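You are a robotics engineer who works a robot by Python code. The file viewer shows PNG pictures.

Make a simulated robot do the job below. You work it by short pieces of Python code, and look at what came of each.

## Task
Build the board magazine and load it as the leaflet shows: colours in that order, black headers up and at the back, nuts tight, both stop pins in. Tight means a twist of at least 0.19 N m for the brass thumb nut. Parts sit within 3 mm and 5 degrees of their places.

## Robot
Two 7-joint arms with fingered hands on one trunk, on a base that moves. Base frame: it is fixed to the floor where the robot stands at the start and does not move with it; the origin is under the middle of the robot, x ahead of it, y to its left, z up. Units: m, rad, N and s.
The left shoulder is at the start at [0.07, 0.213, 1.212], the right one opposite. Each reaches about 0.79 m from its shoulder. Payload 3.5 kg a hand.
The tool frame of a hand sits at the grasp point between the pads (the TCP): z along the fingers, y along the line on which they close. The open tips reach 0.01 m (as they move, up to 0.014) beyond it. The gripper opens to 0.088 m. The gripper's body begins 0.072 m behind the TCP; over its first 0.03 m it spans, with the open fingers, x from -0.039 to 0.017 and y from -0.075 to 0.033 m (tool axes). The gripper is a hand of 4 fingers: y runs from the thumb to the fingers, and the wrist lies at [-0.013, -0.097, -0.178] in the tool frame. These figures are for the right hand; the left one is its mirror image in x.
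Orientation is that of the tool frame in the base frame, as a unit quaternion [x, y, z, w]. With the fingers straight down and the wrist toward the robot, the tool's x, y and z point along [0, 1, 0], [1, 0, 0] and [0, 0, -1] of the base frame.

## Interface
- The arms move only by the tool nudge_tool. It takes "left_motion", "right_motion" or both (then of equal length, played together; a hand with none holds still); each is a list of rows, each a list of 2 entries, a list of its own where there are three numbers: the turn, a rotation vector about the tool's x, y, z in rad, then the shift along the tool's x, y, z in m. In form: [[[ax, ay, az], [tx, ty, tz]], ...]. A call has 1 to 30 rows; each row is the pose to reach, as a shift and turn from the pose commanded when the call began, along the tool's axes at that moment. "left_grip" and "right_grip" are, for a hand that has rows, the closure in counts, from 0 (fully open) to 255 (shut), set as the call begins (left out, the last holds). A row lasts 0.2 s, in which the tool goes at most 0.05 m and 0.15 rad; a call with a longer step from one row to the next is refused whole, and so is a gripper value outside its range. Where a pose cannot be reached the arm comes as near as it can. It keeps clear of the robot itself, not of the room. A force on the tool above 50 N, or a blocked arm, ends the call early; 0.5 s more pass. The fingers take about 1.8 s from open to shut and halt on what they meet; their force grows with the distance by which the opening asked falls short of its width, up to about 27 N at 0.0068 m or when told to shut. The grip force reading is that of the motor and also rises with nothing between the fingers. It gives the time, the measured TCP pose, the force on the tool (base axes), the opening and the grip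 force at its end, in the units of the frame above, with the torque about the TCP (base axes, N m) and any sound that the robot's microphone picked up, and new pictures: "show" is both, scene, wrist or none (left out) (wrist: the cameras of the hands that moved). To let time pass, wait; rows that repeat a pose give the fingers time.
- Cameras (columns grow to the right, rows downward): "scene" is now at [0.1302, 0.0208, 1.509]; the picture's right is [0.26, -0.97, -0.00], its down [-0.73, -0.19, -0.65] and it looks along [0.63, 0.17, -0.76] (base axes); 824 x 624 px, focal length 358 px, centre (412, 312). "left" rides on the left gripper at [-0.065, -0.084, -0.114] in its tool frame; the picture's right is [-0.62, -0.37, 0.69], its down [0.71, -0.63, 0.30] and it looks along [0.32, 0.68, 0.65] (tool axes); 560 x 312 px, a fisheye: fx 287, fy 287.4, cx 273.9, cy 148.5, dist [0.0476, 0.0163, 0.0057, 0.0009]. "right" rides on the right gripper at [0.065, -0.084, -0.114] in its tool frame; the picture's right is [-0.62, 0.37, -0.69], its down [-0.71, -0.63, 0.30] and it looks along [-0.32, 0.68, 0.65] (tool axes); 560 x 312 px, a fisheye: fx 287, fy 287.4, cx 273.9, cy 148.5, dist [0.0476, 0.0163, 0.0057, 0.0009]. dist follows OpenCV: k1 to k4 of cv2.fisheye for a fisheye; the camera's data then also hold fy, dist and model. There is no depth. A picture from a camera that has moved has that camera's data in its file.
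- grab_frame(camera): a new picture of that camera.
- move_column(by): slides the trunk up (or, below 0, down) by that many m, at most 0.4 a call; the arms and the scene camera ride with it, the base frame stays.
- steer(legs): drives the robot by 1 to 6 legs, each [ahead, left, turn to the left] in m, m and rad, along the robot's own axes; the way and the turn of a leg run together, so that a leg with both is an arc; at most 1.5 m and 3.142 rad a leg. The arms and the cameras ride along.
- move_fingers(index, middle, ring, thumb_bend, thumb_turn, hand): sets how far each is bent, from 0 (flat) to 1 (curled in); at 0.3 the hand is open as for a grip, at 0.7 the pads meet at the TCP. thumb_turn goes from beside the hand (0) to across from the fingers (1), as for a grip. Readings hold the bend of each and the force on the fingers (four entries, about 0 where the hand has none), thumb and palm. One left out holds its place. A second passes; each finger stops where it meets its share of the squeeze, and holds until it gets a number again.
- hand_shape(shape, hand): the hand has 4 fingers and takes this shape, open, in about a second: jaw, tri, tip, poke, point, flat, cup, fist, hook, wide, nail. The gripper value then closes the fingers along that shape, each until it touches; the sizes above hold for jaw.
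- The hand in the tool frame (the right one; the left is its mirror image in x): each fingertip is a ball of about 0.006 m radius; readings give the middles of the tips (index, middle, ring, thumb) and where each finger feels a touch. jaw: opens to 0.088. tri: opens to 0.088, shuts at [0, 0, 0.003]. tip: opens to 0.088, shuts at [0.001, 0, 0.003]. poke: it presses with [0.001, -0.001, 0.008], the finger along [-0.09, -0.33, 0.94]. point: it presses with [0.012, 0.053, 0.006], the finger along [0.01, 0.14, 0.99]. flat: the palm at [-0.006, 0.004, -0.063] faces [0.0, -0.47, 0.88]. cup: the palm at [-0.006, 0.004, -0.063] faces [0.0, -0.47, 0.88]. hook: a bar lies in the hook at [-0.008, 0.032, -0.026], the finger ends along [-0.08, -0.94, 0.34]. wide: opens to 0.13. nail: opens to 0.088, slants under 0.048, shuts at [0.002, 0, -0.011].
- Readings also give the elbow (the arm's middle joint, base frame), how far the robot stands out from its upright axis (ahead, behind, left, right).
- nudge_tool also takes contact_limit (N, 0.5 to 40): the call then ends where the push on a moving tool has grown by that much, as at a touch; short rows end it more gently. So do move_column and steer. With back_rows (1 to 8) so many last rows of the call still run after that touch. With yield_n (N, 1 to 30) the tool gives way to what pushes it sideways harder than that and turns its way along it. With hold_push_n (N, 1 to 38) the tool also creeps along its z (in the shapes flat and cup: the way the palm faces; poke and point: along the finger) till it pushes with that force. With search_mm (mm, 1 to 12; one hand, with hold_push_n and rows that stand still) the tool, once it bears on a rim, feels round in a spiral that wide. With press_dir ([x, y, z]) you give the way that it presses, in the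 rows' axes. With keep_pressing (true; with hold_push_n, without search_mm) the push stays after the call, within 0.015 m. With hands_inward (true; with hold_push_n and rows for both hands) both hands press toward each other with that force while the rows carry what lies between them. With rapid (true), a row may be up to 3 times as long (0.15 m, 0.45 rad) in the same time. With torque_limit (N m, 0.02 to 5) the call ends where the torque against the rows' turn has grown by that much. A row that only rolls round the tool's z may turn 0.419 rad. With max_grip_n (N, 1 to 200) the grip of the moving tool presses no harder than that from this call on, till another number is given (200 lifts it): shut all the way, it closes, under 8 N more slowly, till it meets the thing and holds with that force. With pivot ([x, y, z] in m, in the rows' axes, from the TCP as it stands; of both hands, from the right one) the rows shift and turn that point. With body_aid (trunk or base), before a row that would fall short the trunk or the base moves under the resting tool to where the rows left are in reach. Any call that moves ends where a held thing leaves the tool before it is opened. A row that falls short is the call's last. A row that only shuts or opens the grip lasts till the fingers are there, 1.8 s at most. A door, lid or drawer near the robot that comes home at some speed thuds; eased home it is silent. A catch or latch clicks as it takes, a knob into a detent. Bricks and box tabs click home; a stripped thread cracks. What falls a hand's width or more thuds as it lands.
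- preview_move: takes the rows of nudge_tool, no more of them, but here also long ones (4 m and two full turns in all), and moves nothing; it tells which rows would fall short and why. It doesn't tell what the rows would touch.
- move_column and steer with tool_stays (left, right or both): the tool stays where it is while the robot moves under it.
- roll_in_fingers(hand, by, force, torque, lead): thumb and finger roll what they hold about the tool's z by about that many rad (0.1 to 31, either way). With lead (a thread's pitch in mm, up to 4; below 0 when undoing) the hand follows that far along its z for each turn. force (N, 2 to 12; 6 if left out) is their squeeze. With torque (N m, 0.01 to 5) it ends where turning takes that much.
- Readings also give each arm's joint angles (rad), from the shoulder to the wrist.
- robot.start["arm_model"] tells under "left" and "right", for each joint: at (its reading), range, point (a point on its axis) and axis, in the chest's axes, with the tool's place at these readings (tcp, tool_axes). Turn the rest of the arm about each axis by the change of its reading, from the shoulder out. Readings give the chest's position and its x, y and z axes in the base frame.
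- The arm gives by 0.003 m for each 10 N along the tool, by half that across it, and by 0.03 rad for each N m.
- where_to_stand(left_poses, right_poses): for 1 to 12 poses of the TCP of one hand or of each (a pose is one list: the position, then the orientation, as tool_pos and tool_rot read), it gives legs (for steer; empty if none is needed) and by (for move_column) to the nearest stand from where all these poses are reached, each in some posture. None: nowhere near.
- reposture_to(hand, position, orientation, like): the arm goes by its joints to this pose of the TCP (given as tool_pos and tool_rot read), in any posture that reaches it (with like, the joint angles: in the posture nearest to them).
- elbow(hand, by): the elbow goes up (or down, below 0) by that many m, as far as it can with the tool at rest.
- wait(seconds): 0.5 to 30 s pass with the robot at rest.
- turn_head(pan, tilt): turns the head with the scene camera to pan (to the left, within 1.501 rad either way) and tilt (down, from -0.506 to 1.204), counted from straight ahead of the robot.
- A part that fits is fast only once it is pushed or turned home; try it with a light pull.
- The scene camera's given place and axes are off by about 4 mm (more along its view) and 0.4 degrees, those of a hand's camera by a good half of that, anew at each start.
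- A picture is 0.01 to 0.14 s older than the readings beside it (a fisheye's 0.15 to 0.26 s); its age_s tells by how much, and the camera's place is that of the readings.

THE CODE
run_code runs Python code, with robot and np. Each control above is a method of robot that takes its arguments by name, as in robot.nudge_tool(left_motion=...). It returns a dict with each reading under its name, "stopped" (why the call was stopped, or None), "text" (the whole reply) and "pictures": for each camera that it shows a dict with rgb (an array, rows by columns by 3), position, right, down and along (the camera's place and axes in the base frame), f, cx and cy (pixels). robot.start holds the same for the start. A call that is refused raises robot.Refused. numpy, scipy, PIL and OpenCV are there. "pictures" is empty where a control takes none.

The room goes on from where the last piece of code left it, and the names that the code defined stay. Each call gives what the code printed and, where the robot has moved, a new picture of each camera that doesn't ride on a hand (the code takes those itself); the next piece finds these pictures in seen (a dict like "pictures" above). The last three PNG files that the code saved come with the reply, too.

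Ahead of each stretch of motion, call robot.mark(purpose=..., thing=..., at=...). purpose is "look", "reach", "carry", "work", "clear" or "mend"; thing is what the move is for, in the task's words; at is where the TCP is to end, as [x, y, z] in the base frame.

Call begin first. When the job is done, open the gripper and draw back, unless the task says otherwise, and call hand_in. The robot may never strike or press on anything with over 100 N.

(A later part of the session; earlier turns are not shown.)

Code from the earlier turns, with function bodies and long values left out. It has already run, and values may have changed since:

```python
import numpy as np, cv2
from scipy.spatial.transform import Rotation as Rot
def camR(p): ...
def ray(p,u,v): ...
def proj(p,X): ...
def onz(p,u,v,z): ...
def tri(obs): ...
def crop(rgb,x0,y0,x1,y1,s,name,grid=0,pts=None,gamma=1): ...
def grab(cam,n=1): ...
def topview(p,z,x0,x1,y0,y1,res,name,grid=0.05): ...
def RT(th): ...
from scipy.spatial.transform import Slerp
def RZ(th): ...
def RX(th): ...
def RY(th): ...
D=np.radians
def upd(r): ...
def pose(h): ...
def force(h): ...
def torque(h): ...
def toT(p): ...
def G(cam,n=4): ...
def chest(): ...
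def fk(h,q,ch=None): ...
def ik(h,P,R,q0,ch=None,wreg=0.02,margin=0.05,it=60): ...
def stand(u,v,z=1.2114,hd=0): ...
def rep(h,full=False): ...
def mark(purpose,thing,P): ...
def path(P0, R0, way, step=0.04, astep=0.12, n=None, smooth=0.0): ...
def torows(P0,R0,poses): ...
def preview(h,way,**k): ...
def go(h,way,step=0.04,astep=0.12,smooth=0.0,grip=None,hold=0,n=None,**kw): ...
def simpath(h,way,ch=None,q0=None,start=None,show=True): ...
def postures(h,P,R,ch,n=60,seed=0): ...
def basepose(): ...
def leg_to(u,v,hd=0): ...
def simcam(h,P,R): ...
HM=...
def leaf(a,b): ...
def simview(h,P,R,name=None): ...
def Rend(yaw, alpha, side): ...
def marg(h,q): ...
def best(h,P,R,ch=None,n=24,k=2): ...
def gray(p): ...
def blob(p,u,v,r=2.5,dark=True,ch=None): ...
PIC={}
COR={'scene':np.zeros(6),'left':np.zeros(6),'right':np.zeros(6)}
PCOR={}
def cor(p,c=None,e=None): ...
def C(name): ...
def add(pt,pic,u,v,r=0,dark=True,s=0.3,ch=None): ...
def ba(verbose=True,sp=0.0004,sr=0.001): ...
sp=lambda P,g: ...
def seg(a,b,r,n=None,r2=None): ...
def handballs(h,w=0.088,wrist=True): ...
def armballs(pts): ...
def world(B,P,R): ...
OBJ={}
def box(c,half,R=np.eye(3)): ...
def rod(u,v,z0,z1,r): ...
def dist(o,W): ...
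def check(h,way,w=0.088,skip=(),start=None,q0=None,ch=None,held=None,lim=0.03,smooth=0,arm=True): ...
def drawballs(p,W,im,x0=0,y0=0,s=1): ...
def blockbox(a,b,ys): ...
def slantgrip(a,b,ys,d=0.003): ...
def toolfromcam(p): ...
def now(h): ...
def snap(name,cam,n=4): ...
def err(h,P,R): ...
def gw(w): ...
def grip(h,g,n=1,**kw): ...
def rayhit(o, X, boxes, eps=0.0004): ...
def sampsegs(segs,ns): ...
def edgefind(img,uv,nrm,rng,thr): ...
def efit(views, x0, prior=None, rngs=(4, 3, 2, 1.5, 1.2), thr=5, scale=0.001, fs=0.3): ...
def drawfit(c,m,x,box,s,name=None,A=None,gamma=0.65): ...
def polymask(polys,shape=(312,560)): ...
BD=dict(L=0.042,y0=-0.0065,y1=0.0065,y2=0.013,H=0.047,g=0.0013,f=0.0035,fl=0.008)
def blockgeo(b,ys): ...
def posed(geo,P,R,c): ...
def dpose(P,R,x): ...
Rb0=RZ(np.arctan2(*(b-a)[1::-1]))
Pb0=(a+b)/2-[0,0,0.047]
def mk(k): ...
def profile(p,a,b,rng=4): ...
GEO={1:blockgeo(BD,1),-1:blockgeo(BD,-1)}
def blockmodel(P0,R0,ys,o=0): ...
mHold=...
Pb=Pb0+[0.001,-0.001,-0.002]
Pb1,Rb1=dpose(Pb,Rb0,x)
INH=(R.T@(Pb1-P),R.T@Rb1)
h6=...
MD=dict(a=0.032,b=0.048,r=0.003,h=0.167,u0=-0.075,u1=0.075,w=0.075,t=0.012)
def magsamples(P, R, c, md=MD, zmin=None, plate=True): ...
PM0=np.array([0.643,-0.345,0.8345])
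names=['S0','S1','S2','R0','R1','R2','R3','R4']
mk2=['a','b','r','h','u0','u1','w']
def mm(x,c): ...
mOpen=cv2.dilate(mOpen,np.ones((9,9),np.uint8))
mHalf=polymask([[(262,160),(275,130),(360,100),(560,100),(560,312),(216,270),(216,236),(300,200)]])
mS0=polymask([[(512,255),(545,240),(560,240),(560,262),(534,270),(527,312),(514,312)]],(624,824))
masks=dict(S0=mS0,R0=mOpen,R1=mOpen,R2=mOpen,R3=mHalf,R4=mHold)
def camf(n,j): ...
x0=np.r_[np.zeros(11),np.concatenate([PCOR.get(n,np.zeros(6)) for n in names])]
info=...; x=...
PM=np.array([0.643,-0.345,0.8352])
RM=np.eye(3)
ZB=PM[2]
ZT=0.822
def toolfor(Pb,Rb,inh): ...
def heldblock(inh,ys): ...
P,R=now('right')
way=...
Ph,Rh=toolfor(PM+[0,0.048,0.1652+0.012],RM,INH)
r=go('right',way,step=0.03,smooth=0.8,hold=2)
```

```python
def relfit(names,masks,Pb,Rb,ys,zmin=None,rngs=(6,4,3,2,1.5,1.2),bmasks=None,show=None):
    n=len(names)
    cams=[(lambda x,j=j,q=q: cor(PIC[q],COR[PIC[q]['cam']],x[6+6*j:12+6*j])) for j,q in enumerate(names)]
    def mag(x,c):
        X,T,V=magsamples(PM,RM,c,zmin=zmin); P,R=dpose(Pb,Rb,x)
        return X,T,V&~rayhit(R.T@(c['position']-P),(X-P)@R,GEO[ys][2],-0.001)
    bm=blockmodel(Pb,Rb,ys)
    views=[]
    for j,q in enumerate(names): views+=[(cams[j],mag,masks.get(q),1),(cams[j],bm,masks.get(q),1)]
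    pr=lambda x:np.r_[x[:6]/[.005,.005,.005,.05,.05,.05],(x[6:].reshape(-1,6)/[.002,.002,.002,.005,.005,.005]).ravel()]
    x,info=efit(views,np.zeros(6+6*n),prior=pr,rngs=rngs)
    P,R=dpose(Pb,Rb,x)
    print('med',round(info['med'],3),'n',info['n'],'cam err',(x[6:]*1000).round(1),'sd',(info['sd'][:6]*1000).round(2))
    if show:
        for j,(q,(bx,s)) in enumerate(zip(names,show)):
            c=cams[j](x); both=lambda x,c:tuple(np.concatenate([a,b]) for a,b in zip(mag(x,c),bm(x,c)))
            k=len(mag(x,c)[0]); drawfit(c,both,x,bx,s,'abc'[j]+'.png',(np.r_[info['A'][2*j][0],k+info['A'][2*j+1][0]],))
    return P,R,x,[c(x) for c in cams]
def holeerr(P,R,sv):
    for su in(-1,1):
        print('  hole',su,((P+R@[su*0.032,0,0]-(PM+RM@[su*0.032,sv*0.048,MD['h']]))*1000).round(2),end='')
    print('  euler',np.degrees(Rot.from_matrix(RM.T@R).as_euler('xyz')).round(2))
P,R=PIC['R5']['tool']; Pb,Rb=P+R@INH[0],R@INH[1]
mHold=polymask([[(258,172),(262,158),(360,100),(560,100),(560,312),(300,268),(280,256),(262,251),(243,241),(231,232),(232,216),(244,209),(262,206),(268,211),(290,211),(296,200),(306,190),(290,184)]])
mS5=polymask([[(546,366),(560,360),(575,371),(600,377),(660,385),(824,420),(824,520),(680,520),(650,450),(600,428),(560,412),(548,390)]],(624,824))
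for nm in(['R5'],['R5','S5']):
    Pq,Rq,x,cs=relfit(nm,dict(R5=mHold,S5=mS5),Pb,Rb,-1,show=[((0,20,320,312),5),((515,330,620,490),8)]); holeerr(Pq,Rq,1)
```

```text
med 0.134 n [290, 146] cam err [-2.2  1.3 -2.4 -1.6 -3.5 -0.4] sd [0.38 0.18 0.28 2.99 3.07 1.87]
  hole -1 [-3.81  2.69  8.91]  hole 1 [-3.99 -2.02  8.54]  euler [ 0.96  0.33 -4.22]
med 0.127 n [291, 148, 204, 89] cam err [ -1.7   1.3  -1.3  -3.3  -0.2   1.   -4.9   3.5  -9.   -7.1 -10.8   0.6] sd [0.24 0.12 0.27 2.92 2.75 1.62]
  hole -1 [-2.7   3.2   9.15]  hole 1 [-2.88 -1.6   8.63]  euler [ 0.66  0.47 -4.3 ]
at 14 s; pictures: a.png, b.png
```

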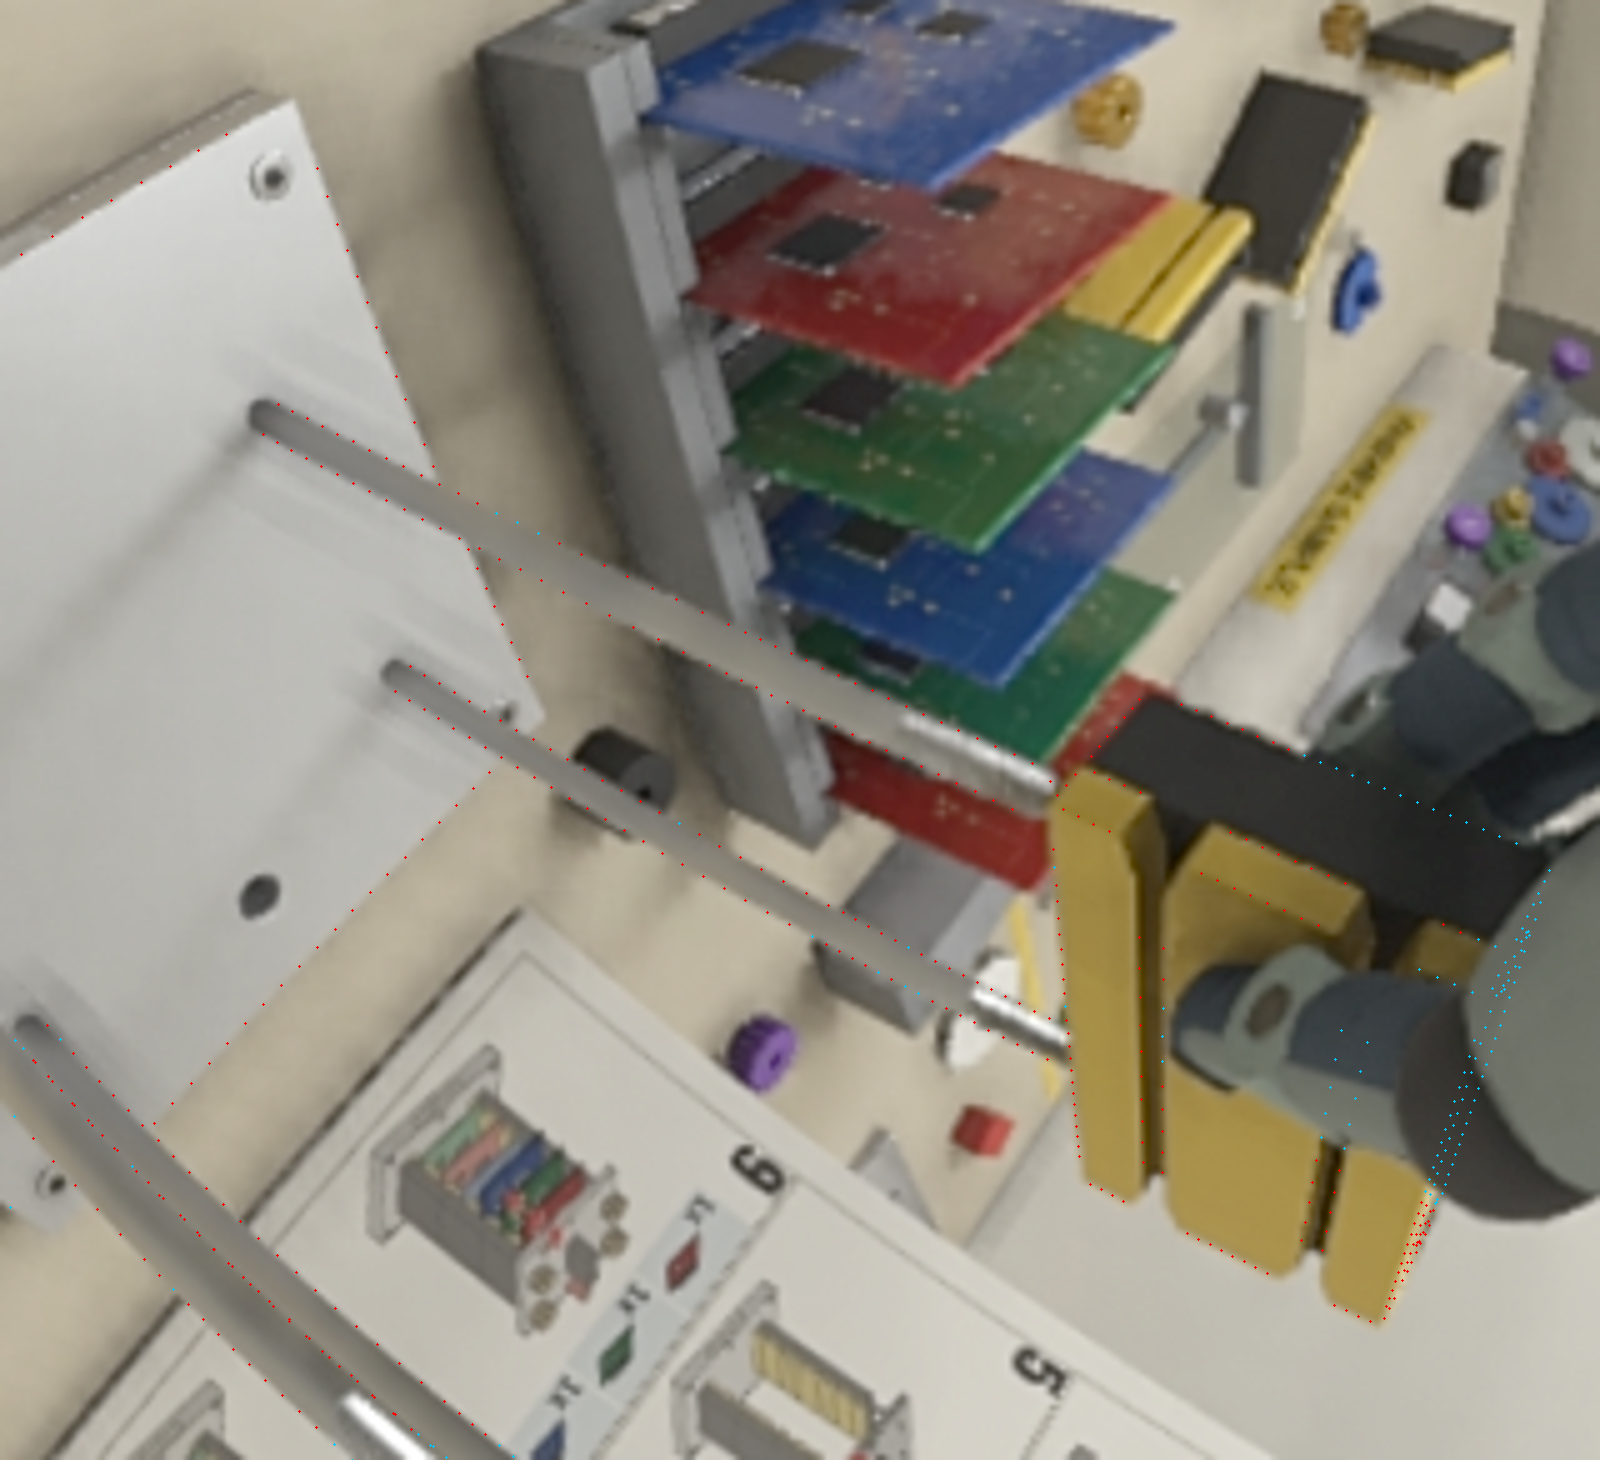

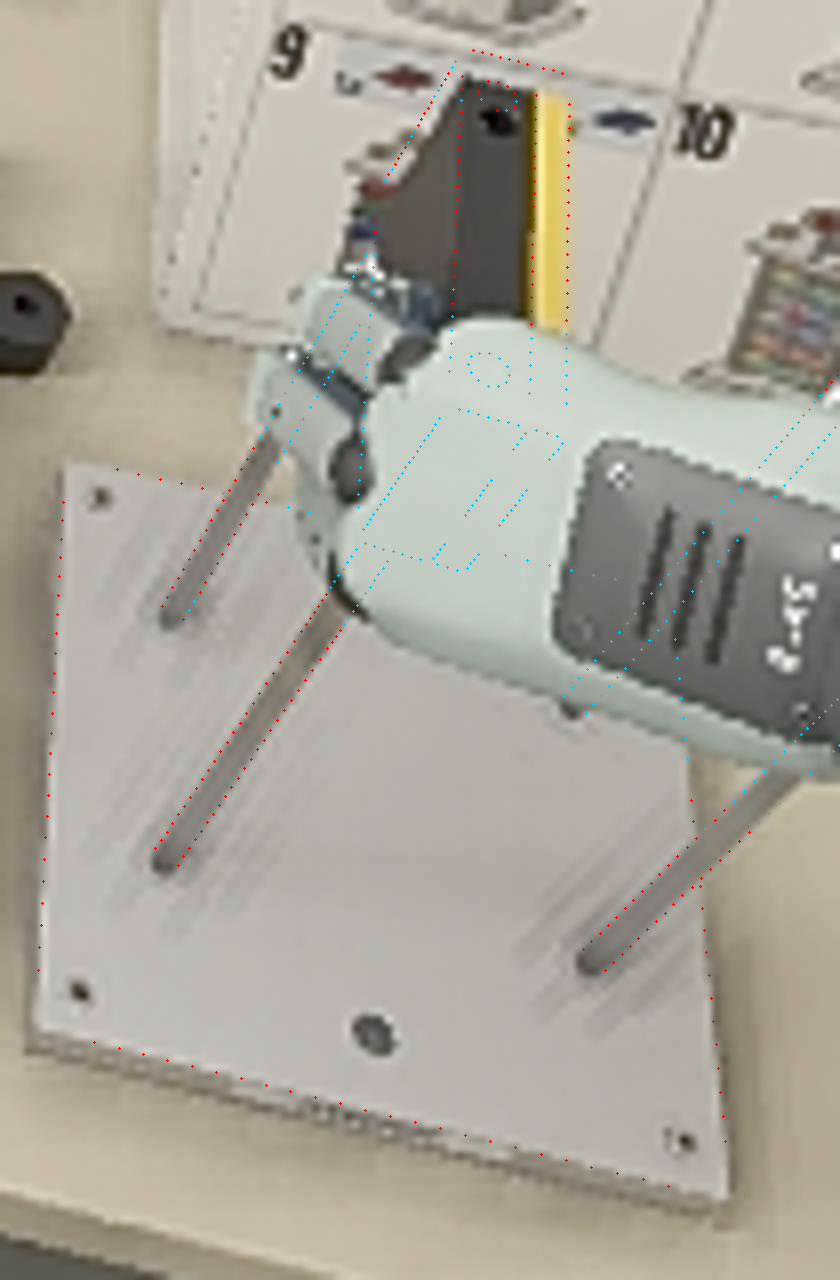

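```python
def relfit(names,masks,Pb,Rb,ys,zmin=None,rngs=(3,2,1.5,1.2),show=None,verbose=True):
    n=len(names)
    cams=[(lambda x,j=j,q=q: cor(PIC[q],COR[PIC[q]['cam']],x[6+6*j:12+6*j])) for j,q in enumerate(names)]
    def mag(x,c):
        X,T,V=magsamples(PM,RM,c,zmin=zmin); P,R=dpose(Pb,Rb,x)
        return X,T,V&~rayhit(R.T@(c['position']-P),(X-P)@R,GEO[ys][2],-0.001)
    bm=blockmodel(Pb,Rb,ys)
    views=[]
    for j,q in enumerate(names): views+=[(cams[j],mag,masks.get(q),1),(cams[j],bm,masks.get(q),1)]
    pr=lambda x:np.r_[x[:6]/[.005,.005,.005,.05,.05,.05],(x[6:].reshape(-1,6)/[.001,.001,.001,.002,.002,.002]).ravel()]
    x,info=efit(views[:2],np.zeros(6+6*n),prior=pr,rngs=(8,6,4,3,2,1.5))
    P,R=dpose(Pb,Rb,x)
    if n>1:
        x,info=efit(views[:2]+views[2::2],x,prior=pr,rngs=(2,2))
        x,info=efit(views,x,prior=pr,rngs=rngs)
    P2,R2=dpose(Pb,Rb,x)
    if verbose: print('med',round(info['med'],3),'n',info['n'],'cam err',(x[6:]*1000).round(1),'sd',(info['sd'][:6]*1000).round(2))
    if show:
        for j,(q,(bx,s)) in enumerate(zip(names,show)):
            c=cams[j](x); both=lambda x,c:tuple(np.concatenate([a,b]) for a,b in zip(mag(x,c),bm(x,c)))
            k=len(mag(x,c)[0]); drawfit(c,both,x,bx,s,'abc'[j]+'.png',(np.r_[info['A'][2*j][0],k+info['A'][2*j+1][0]],))
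    return (P,R),(P2,R2),x,[c(x) for c in cams]
A1,A2,x,cs=relfit(['R5','S5'],dict(R5=mHold,S5=mS5),Pq,Rq,-1,show=[((170,140,320,300),9),((515,330,620,490),8)]); holeerr(*A1,1); holeerr(*A2,1)
```

```text
med 0.121 n [287, 146, 207, 92] cam err [-2.7  1.2 -3.6  0.1 -6.9 -1.3  2.6  0.1 -0.7 -1.1  2.6  0.9] sd [0.25 0.13 0.27 3.04 3.26 1.65]
  hole -1 [-3.66  2.75  8.99]  hole 1 [-3.84 -1.97  8.41]  euler [ 0.75  0.52 -4.23]
  hole -1 [-5.47  1.81  8.9 ]  hole 1 [-5.63 -2.61  8.19]  euler [ 0.93  0.63 -3.96]
at 14 s; pictures: a.png, b.png
```

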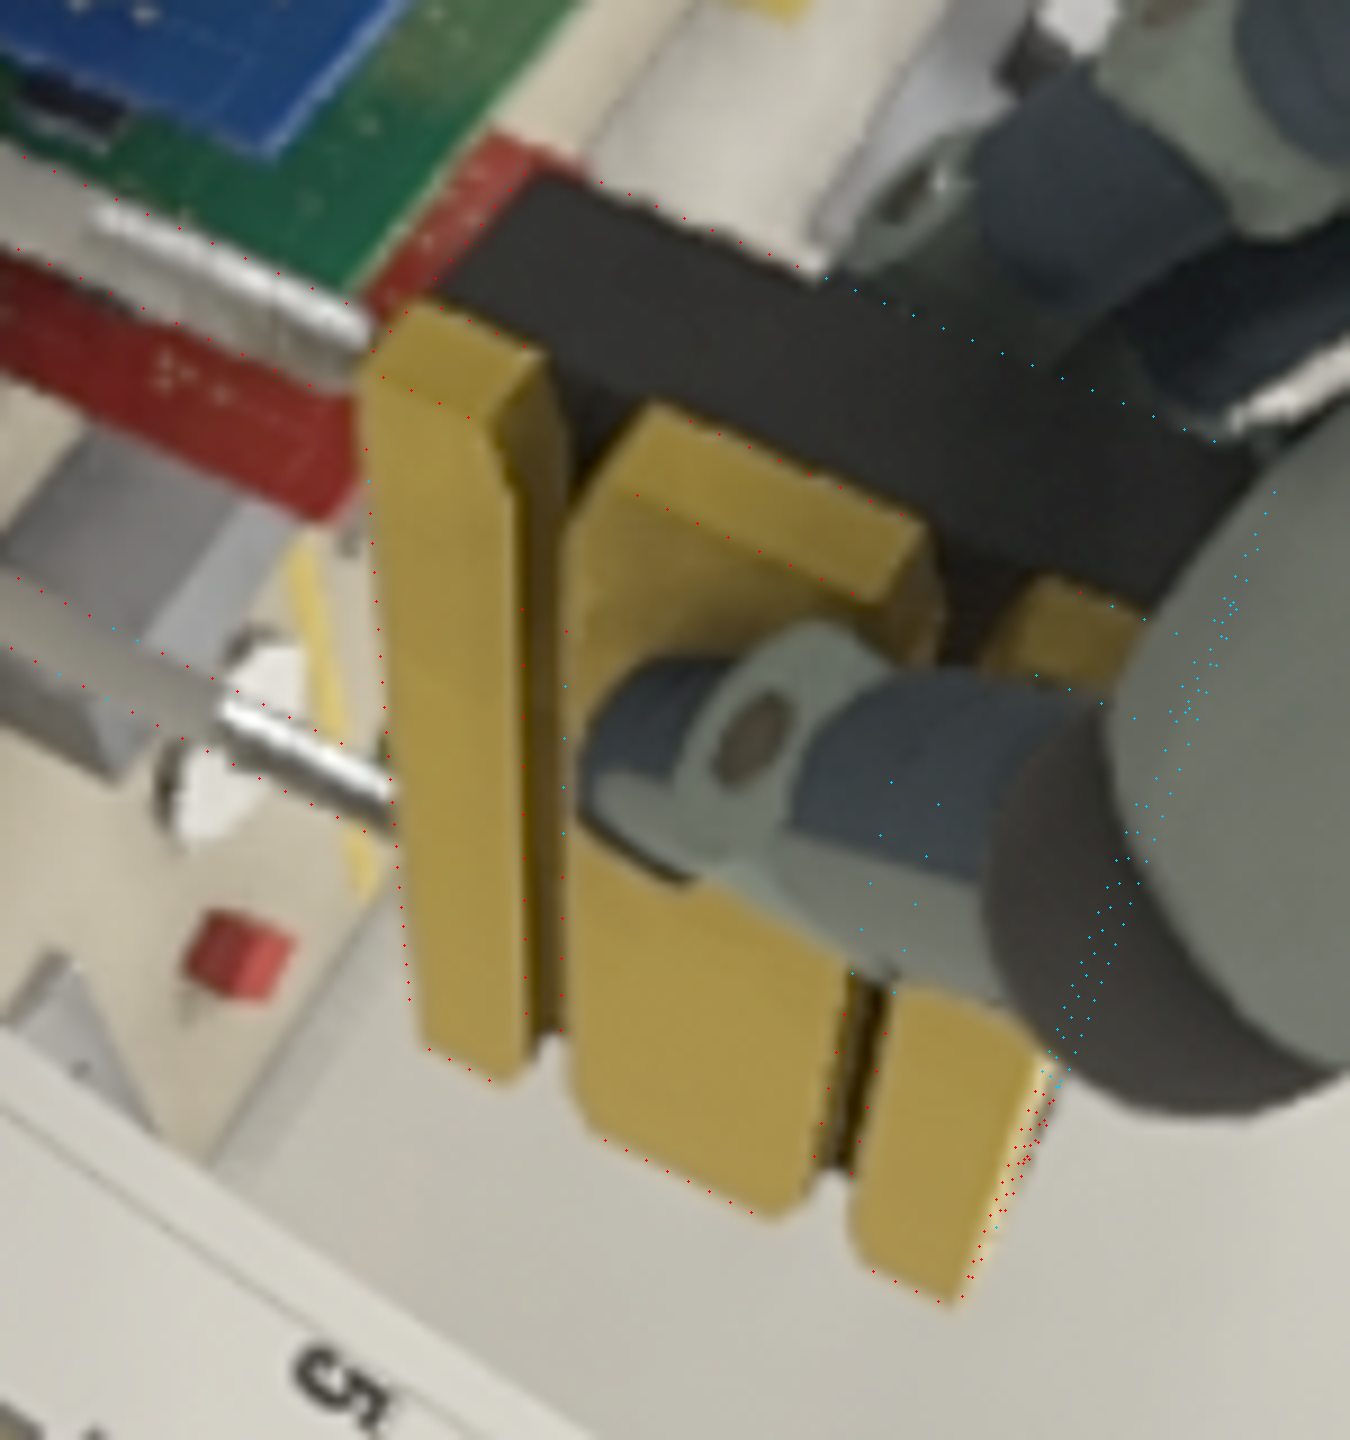

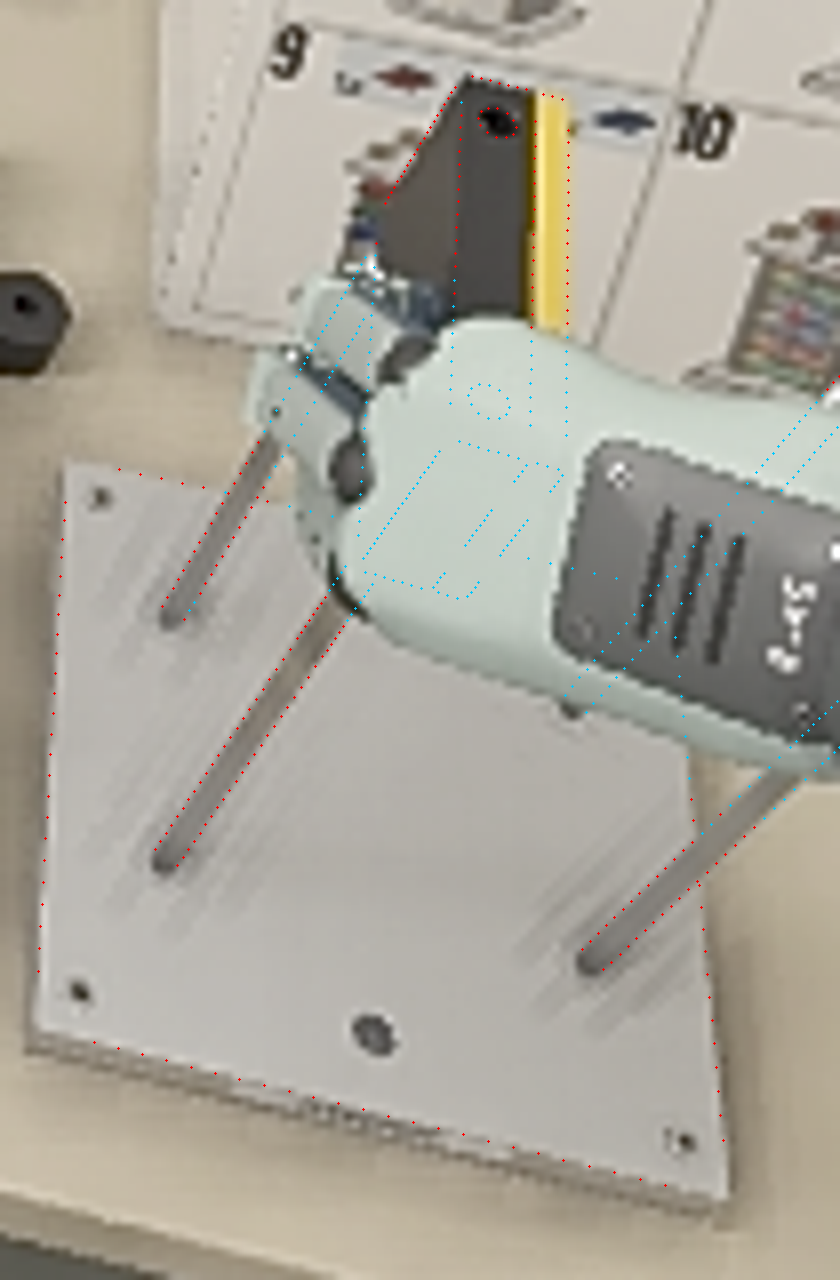

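```python
for H,L,y0,y1,y2 in[(0.048,0.042,-0.0065,0.007,0.013),(0.0475,0.042,-0.0065,0.007,0.013),(0.048,0.042,-0.0065,0.0065,0.0125),(0.047,0.042,-0.0065,0.007,0.013)]:
    BD.update(L=L,y0=y0,y1=y1,y2=y2,H=H); GEO={1:blockgeo(BD,1),-1:blockgeo(BD,-1)}
    print(H,L,y0,y1,y2); A1,A2,x,cs=relfit(['R5','S5'],dict(R5=mHold,S5=mS5),*A2,-1); holeerr(*A1,1); holeerr(*A2,1)
```

```text
0.048 0.042 -0.0065 0.007 0.013
med 0.107 n [288, 146, 207, 91] cam err [-2.4  1.3 -2.9 -1.  -4.9 -0.5  2.1  0.  -1.4 -0.9  1.3  0.5] sd [0.23 0.12 0.25 2.76 2.79 1.58]
  hole -1 [-5.18  1.83  9.64]  hole 1 [-5.34 -2.66  8.91]  euler [ 0.61  0.66 -4.03]
  hole -1 [-5.77  1.55  9.47]  hole 1 [-5.93 -2.84  8.7 ]  euler [ 0.69  0.69 -3.94]
0.0475 0.042 -0.0065 0.007 0.013
med 0.108 n [290, 147, 208, 91] cam err [-2.2  1.3 -2.3 -1.8 -3.2 -0.1  1.7 -0.1 -1.7 -0.6  0.6  0.3] sd [0.22 0.12 0.24 2.84 2.68 1.56]
  hole -1 [-6.24  1.13 10.14]  hole 1 [-6.38 -3.12  9.34]  euler [ 0.42  0.71 -3.81]
  hole -1 [-6.03  1.26  9.97]  hole 1 [-6.18 -3.03  9.25]  euler [ 0.46  0.65 -3.84]
0.048 0.042 -0.0065 0.0065 0.0125
med 0.11 n [290, 103, 208, 62] cam err [-2.1  1.3 -2.2 -2.  -2.8  0.1  1.7 -0.2 -1.6 -0.4  0.6  0.3] sd [0.29 0.14 0.27 4.44 3.12 3.46]
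  hole -1 [0.65 4.99 5.37]  hole 1 [ 0.06 -3.31  7.95]  euler [-3.5  -2.31 -7.46]
  hole -1 [0.31 4.13 5.92]  hole 1 [-0.14 -3.1   7.92]  euler [-3.34 -1.79 -6.49]
0.047 0.042 -0.0065 0.007 0.013
med 0.112 n [292, 148, 207, 92] cam err [-2.   1.3 -1.9 -2.4 -1.9  0.3  1.2 -0.3 -2.2 -0.3 -0.3  0.1] sd [0.21 0.13 0.19 3.42 2.47 1.56]
  hole -1 [-7.38  0.4  10.65]  hole 1 [-7.51 -3.6   9.77]  euler [ 0.23  0.79 -3.58]
  hole -1 [-6.32  0.93 10.4 ]  hole 1 [-6.46 -3.25  9.71]  euler [ 0.2   0.62 -3.74]
at 14 s; pictures: none, as the robot has not moved
```

```python
BD.update(L=0.042,y0=-0.0065,y1=0.007,y2=0.013,H=0.0478); GEO={1:blockgeo(BD,1),-1:blockgeo(BD,-1)}
A1,A2,x,cs=relfit(['R5','S5'],dict(R5=mHold,S5=mS5),PM+[-0.006,0.0473,0.1745],Rot.from_euler('xyz',D([0.55,0.67,-3.9])).as_matrix(),-1); holeerr(*A2,1)
def inhand(name,Pb,Rb,e):
    # pose of the thing in the tool frame, from its fitted pose and the fitted error e of that picture's pose
    p=PIC[name]; P,R=p['tool']; c0=cor(p); c1=cor(p,e=e); dR=camR(c1)@camR(c0).T
    P1=c1['position']+dR@(P-c0['position']); R1=dR@R
    return (R1.T@(Pb-P1),R1.T@Rb),(P1,R1)
def rel(h,cur,tgts,**kw):
    # move by the steps that take the true tool pose cur to the poses tgts
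    P,R=pose(h); way=[(P+R@(cur[1].T@(t[0]-cur[0])),R@cur[1].T@t[1]) for t in tgts]
    return go(h,way,**kw)
INH,cur=inhand('R5',*A2,x[6:12]); print(INH[0])
tg=toolfor(PM+[0,0.048,MD['h']+0.0025],RM@RY(D(-0.5)),INH); print(tg[0]-cur[0])
r=rel('right',cur,[tg],n=3,hold=2); rep('right'); print(r['right_mean force'])
snap('R6','right',6); snap('S6','scene',6)
A1,A2,x,cs=relfit(['R6','S6'],dict(R6=mHold,S6=mS5),PM+[0,0.048,MD['h']+0.0025],RM@RY(D(-0.5)),-1,show=[((100,100,320,300),6),((515,330,620,490),8)]); holeerr(*A1,1); holeerr(*A2,1)
```

```text
med 0.105 n [288, 146, 207, 91] cam err [-2.3  1.3 -2.7 -1.3 -4.3 -0.4  1.9 -0.  -1.5 -0.8  0.9  0.4] sd [0.22 0.12 0.25 2.76 2.76 1.56]
  hole -1 [-5.89  1.44  9.66]  hole 1 [-6.04 -2.92  8.9 ]  euler [ 0.58  0.67 -3.9 ]
[-0.0015 -0.0008  0.0371]
[ 0.0054 -0.0009 -0.0074]
right P [ 0.6193 -0.2988  1.0306] z [ 0.751 -0.    -0.66 ] y [-0.046  0.998 -0.052] F [ 0.8 -0.4 -0.4] T [-0.02  0.03  0.01] w 0.0089 gf 27.3
   q [2.311, 1.098, 0.604, 2.398, 0.199, 0.265, -2.505] elbow [ 0.357 -0.62   1.298] chest [ 0.1694 -0.1498  1.2128] stopped None t 15.0
[0.01, -0.18, -0.81]
med 0.11 n [277, 148, 208, 94] cam err [-1.2  0.3 -1.2 -1.9 -2.7 -0.3  2.4  0.1 -0.9 -0.7  1.7  0.5] sd [0.2  0.12 0.21 2.66 2.53 1.46]
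  hole -1 [ 2.64 -1.28  4.66]  hole 1 [ 2.63 -1.    5.88]  euler [-0.37 -1.09  0.26]
  hole -1 [ 2.27 -1.5   4.62]  hole 1 [ 2.26 -1.15  5.83]  euler [-0.3  -1.08  0.32]
at 15 s; pictures: scene, a.png, b.png
```

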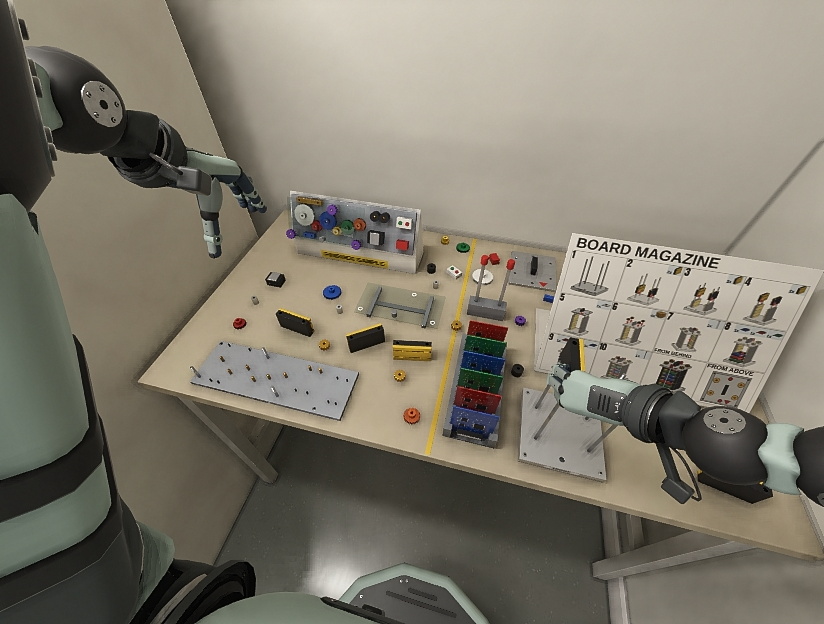

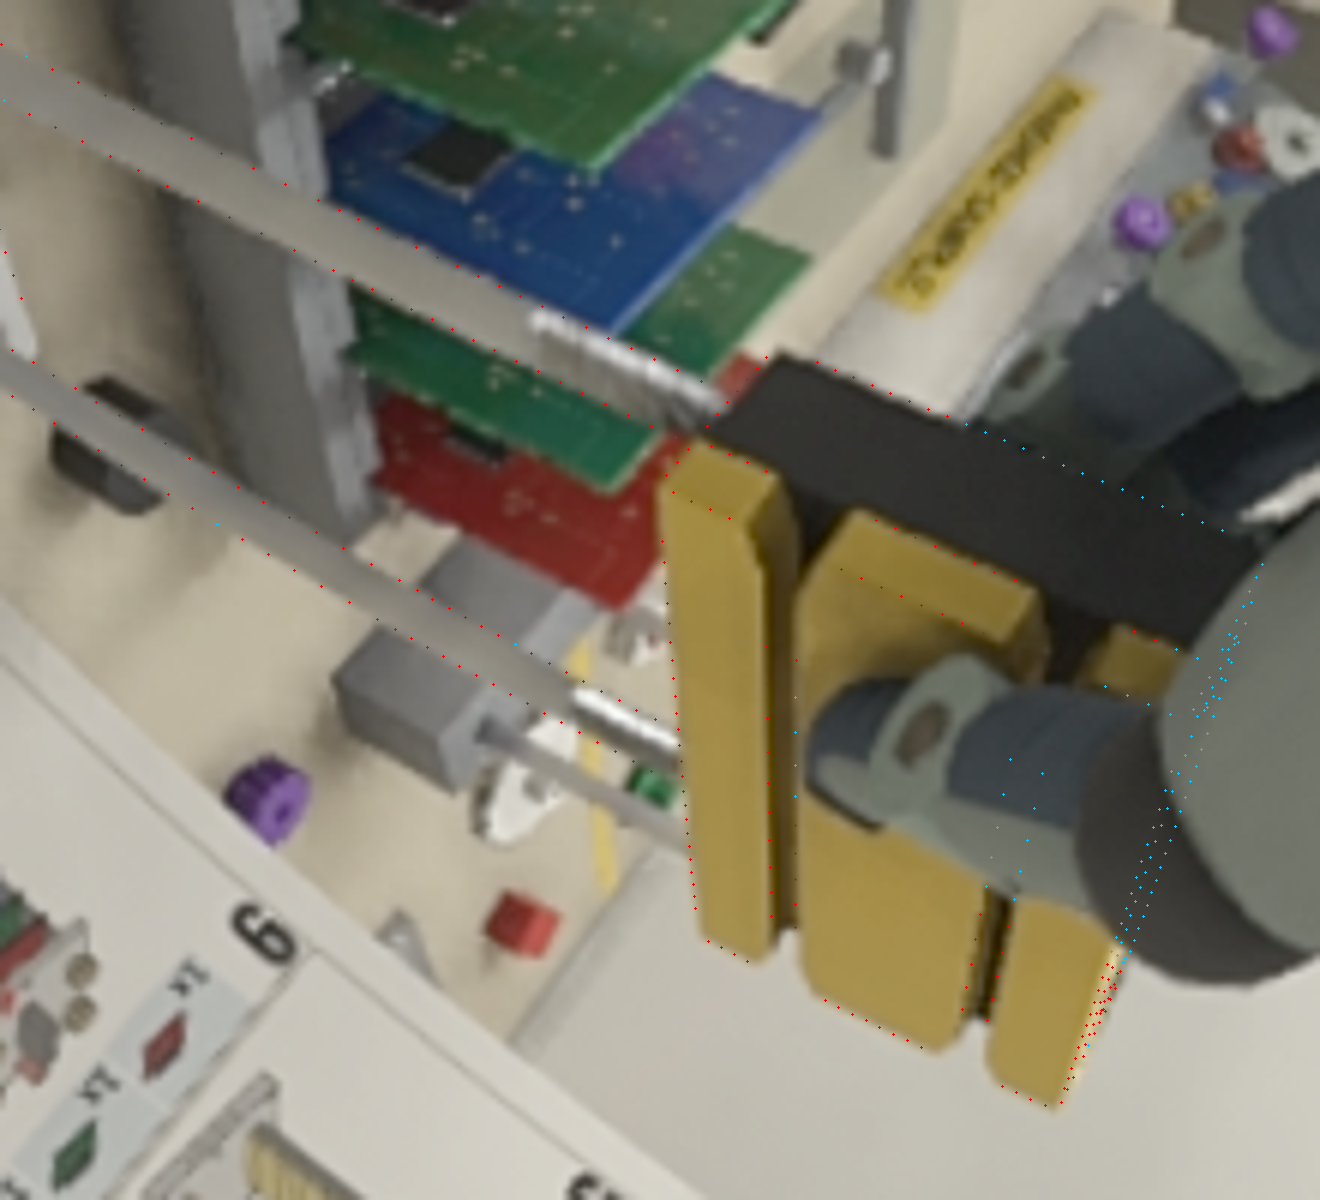

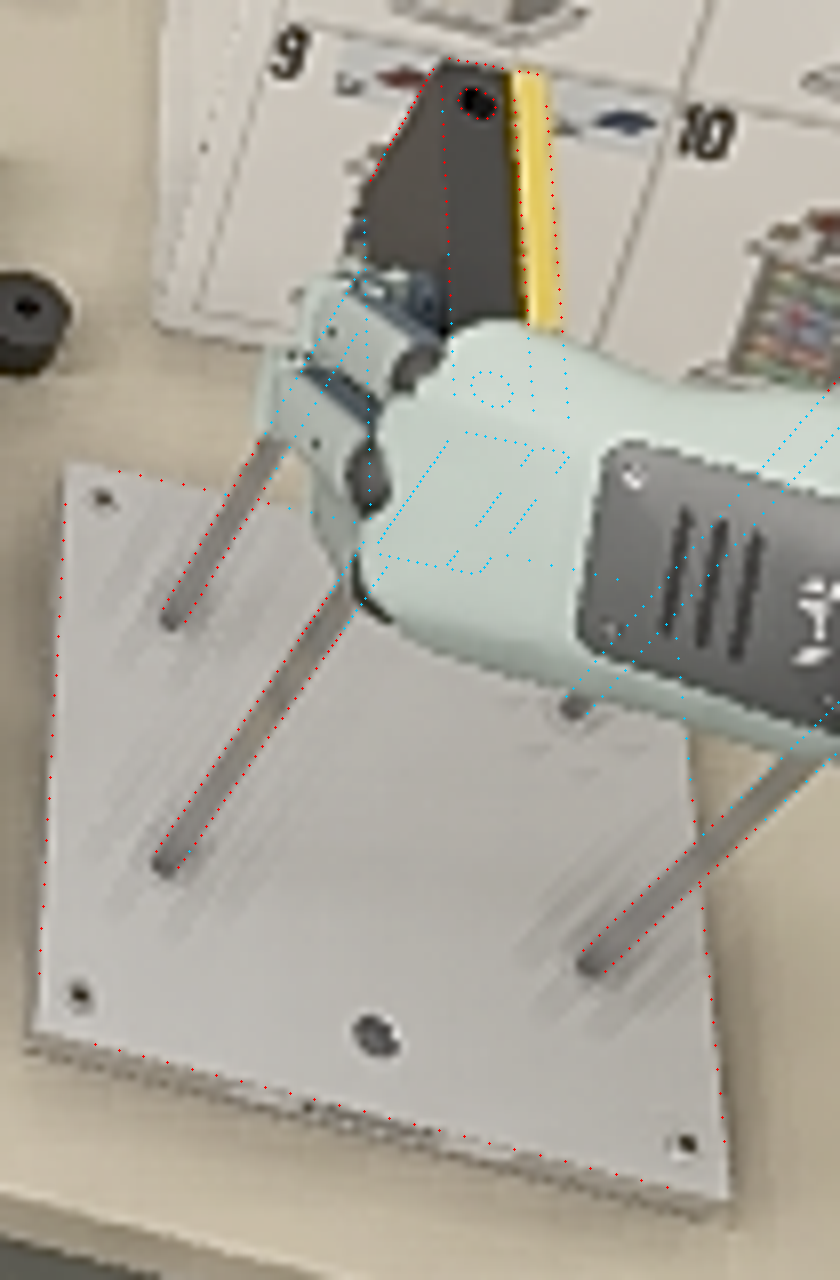

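```python
INH,cur=inhand('R6',*A2,x[6:12]); print(INH[0])
Pt,Rt=PM+[0,0.048,MD['h']+0.0025],RM@RY(D(-0.7))
tg=toolfor(Pt,Rt,INH); print(tg[0]-cur[0])
r=rel('right',cur,[tg],n=2,hold=3); rep('right'); print(r['right_mean force'])
snap('R7','right',6); snap('S7','scene',6)
A1,A2,x,cs=relfit(['R7','S7'],dict(R7=mHold,S7=mS5),Pt,Rt,-1); holeerr(*A1,1); holeerr(*A2,1)
```

```text
[-0.0015 -0.0008  0.0372]
[-0.0021  0.0014 -0.0025]
right P [ 0.6168 -0.2969  1.0281] z [ 0.749  0.01  -0.662] y [-0.049  0.998 -0.04 ] F [ 0.  -0.9 -0.7] T [-0.06 -0.01  0.  ] w 0.0089 gf 27.0
   q [2.3, 1.098, 0.602, 2.402, 0.188, 0.269, -2.506] elbow [ 0.362 -0.617  1.296] chest [ 0.1694 -0.1497  1.2128] stopped None t 16.1
[0.08, 0.13, -0.93]
med 0.11 n [255, 147, 206, 81] cam err [-1.5  0.4 -0.4 -1.4 -2.5 -1.3  2.6 -0.  -0.4 -0.3  2.4  0.6] sd [0.2  0.12 0.2  2.61 2.62 1.52]
  hole -1 [0.73 0.78 2.7 ]  hole 1 [0.72 0.96 3.53]  euler [ 0.09 -0.74  0.16]
  hole -1 [0.54 0.72 2.56]  hole 1 [0.53 0.92 3.51]  euler [ 0.25 -0.86  0.18]
at 16 s; pictures: scene
```

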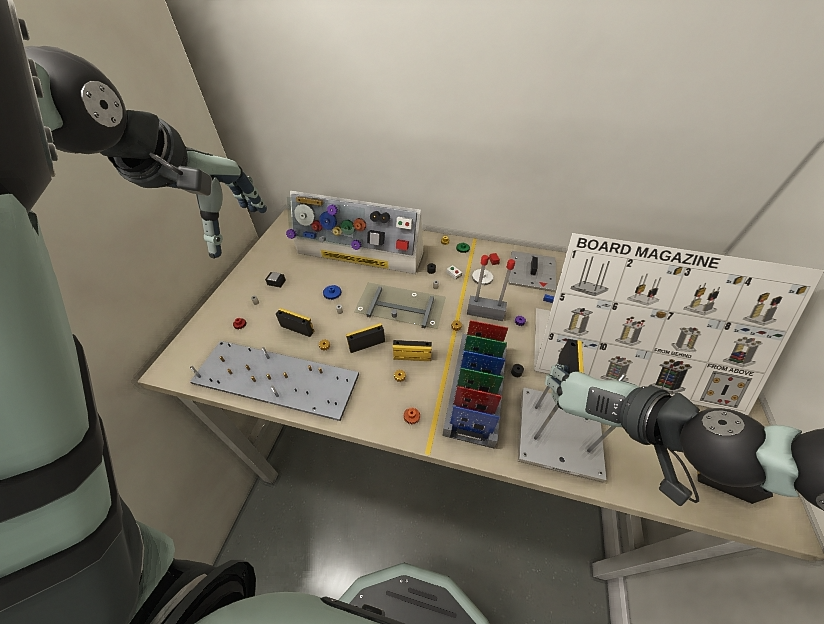

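```python
P,R=pose('right'); d=np.array([-0.0005,-0.0006,0])
ps=[(P+d+[0,0,-0.0015*k],R) for k in (0.3,1,2,3,4,5,6,8,10,12)]
r=upd(robot.nudge_tool(right_motion=torows(P,R,ps),contact_limit=3)); rep('right'); print(r['text'][-600:])
snap('R8','right',6); snap('S8','scene',6); print(pose('right')[0]-P)
dz=pose('right')[0][2]-P[2]
A1,A2,x,cs=relfit(['R8','S8'],dict(R8=mHold,S8=mS5),PM+[0,0.048,MD['h']+0.003+dz],Rt,-1,show=[((100,100,320,300),6)]); holeerr(*A1,1); holeerr(*A2,1)
```

```text
right P [ 0.6178 -0.2968  1.028 ] z [ 0.747  0.002 -0.664] y [-0.039  0.998 -0.042] F [-0.  -0.4 -1.8] T [0.01 0.05 0.03] w 0.0083 gf 26.8
   q [2.292, 1.091, 0.602, 2.403, 0.182, 0.283, -2.501] elbow [ 0.36  -0.619  1.294] chest [ 0.1694 -0.1499  1.2128] stopped stopped in row 5 (right hand): the force on the tool changed by as much as was asked; the commanded pose now lies on the row's line, as far along as the tool got t 17.6
1, 0.602, 2.403, 0.182, 0.283, -2.501]
right_elbow: [0.5519, -0.4561, 1.2941]
right joints allow a turn about the tool's z of: [0.873, -1.745]
trunk travel left (down, up): [-0.775, 0.065]
robot x, y, heading: [0.2086, -0.0784, 0.345]
stands out: [0.515, 0.265, 0.385, 0.542]
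chest position: [0.2107, -0.0822, 1.2128]
chest axes: [[0.9414, 0.3374, -0.0024], [-0.3374, 0.9414, 0.0007], [0.0025, 0.0002, 1.0]]
head pan, tilt: [0.258, 0.857]
stopped in row 5 (right hand): the force on the tool changed by as much as was asked; the commanded pose now lies on the row's line, as far along as the tool got
[-0.0002  0.0008 -0.0005]
med 0.104 n [257, 142, 208, 87] cam err [-0.8  0.  -1.9 -2.3 -0.8 -1.3  2.5  0.3 -1.3 -0.9  1.5 -0.1] sd [0.19 0.12 0.2  2.8  2.2  1.49]
  hole -1 [0.61 0.13 0.72]  hole 1 [ 0.6   0.74 -0.07]  euler [-1.96  0.71  0.55]
  hole -1 [0.51 0.11 0.72]  hole 1 [ 0.5   0.77 -0.06]  euler [-1.78  0.7   0.59]
at 18 s; pictures: scene, a.png
```

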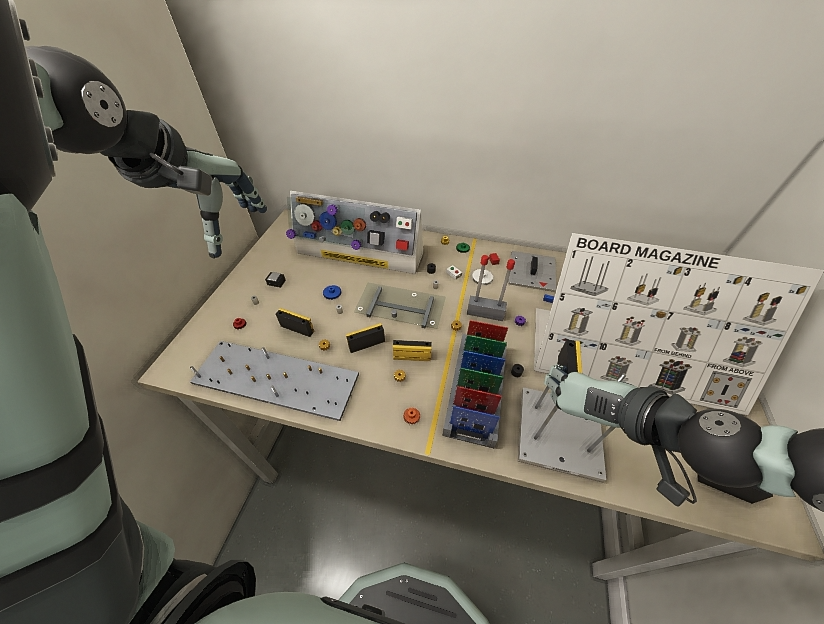

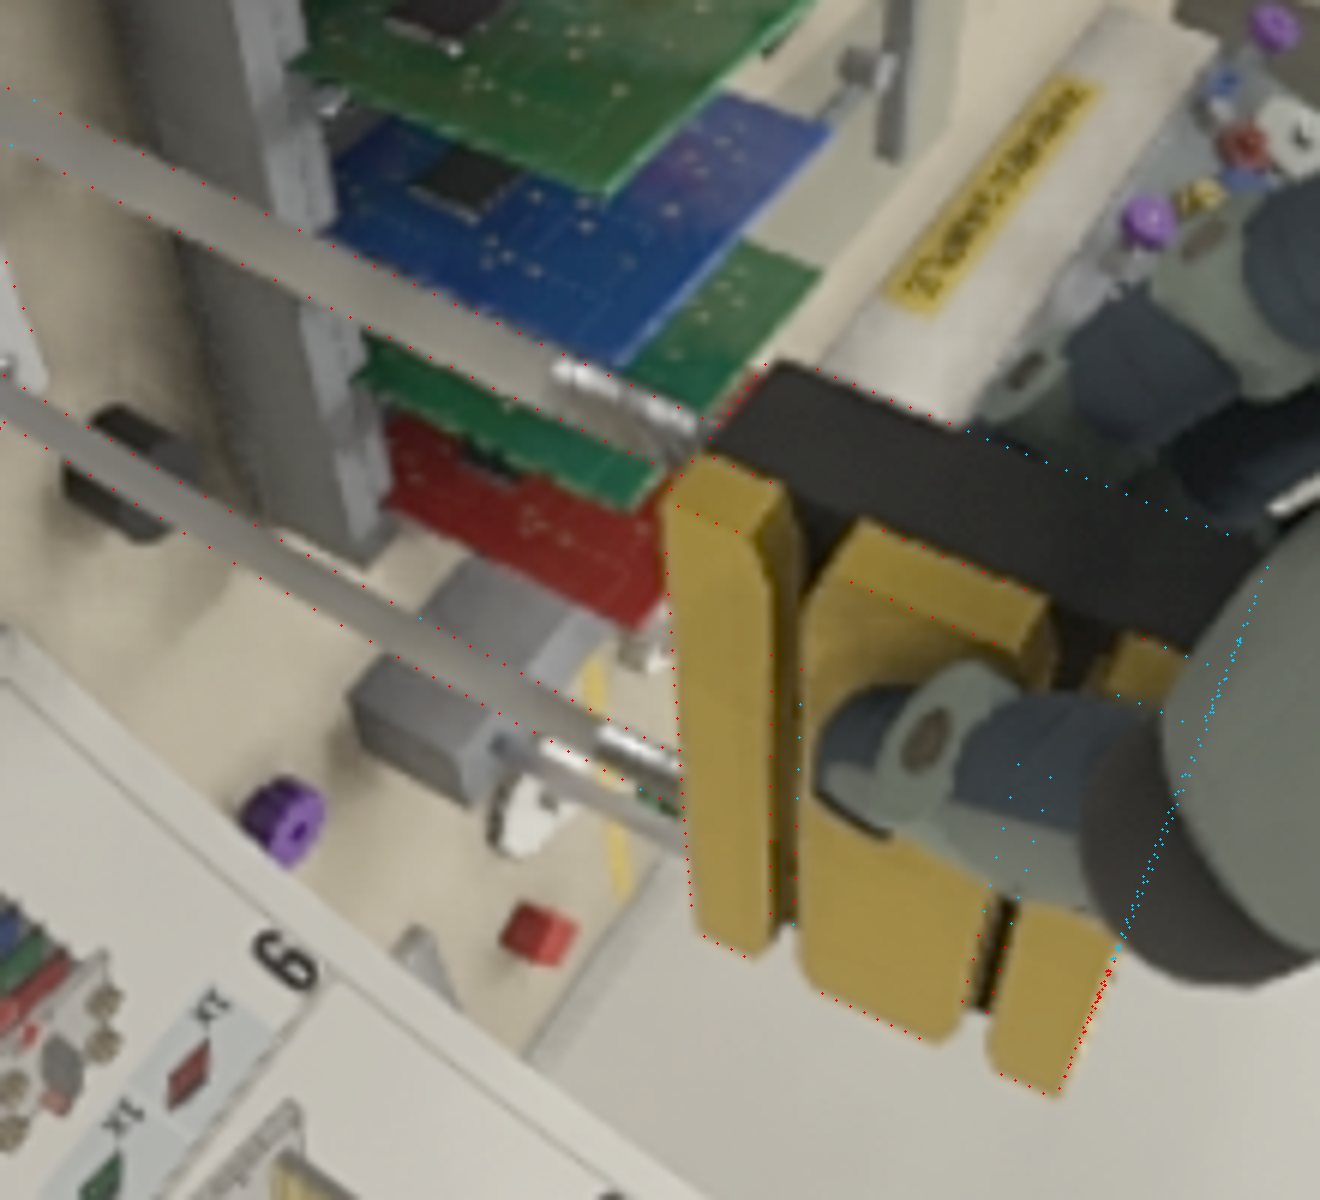

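```python
INH,cur=inhand('R8',*A2,x[6:12]); print(INH[0])
Pt,Rt=PM+[0,0.048,MD['h']+0.0018],RM@RY(D(-0.3))
tg=toolfor(Pt,Rt,INH); print(tg[0]-cur[0])
r=rel('right',cur,[tg],n=2,hold=3); rep('right'); print(r['right_mean force'])
snap('R9','right',6); snap('S9','scene',6)
A1,A2,x,cs=relfit(['R9','S9'],dict(R9=mHold,S9=mS5),Pt,Rt,-1); holeerr(*A1,1); holeerr(*A2,1)
```

```text
[-0.0013 -0.0011  0.0374]
[-0.0009 -0.0009  0.001 ]
right P [ 0.6151 -0.2979  1.0279] z [ 0.755  0.012 -0.655] y [-0.03   0.999 -0.015] F [ 0.5  0.5 -0.6] T [-0.    0.05  0.02] w 0.0083 gf 27.1
   q [2.286, 1.129, 0.595, 2.414, 0.157, 0.288, -2.529] elbow [ 0.353 -0.622  1.288] chest [ 0.1696 -0.1497  1.2128] stopped None t 18.7
[-0.02, -0.14, -0.51]
med 0.102 n [247, 139, 206, 83] cam err [-1.4  0.5 -1.1 -1.9 -2.9 -2.7  2.3 -0.  -0.9 -0.4  1.7  0.4] sd [0.21 0.13 0.22 3.02 2.75 1.56]
  hole -1 [-0.09 -0.64  2.86]  hole 1 [-0.09 -0.42  3.44]  euler [-0.04 -0.52  0.2 ]
  hole -1 [ 0.01 -0.53  2.76]  hole 1 [ 0.   -0.31  3.55]  euler [ 0.2  -0.7   0.19]
at 19 s; pictures: scene
```

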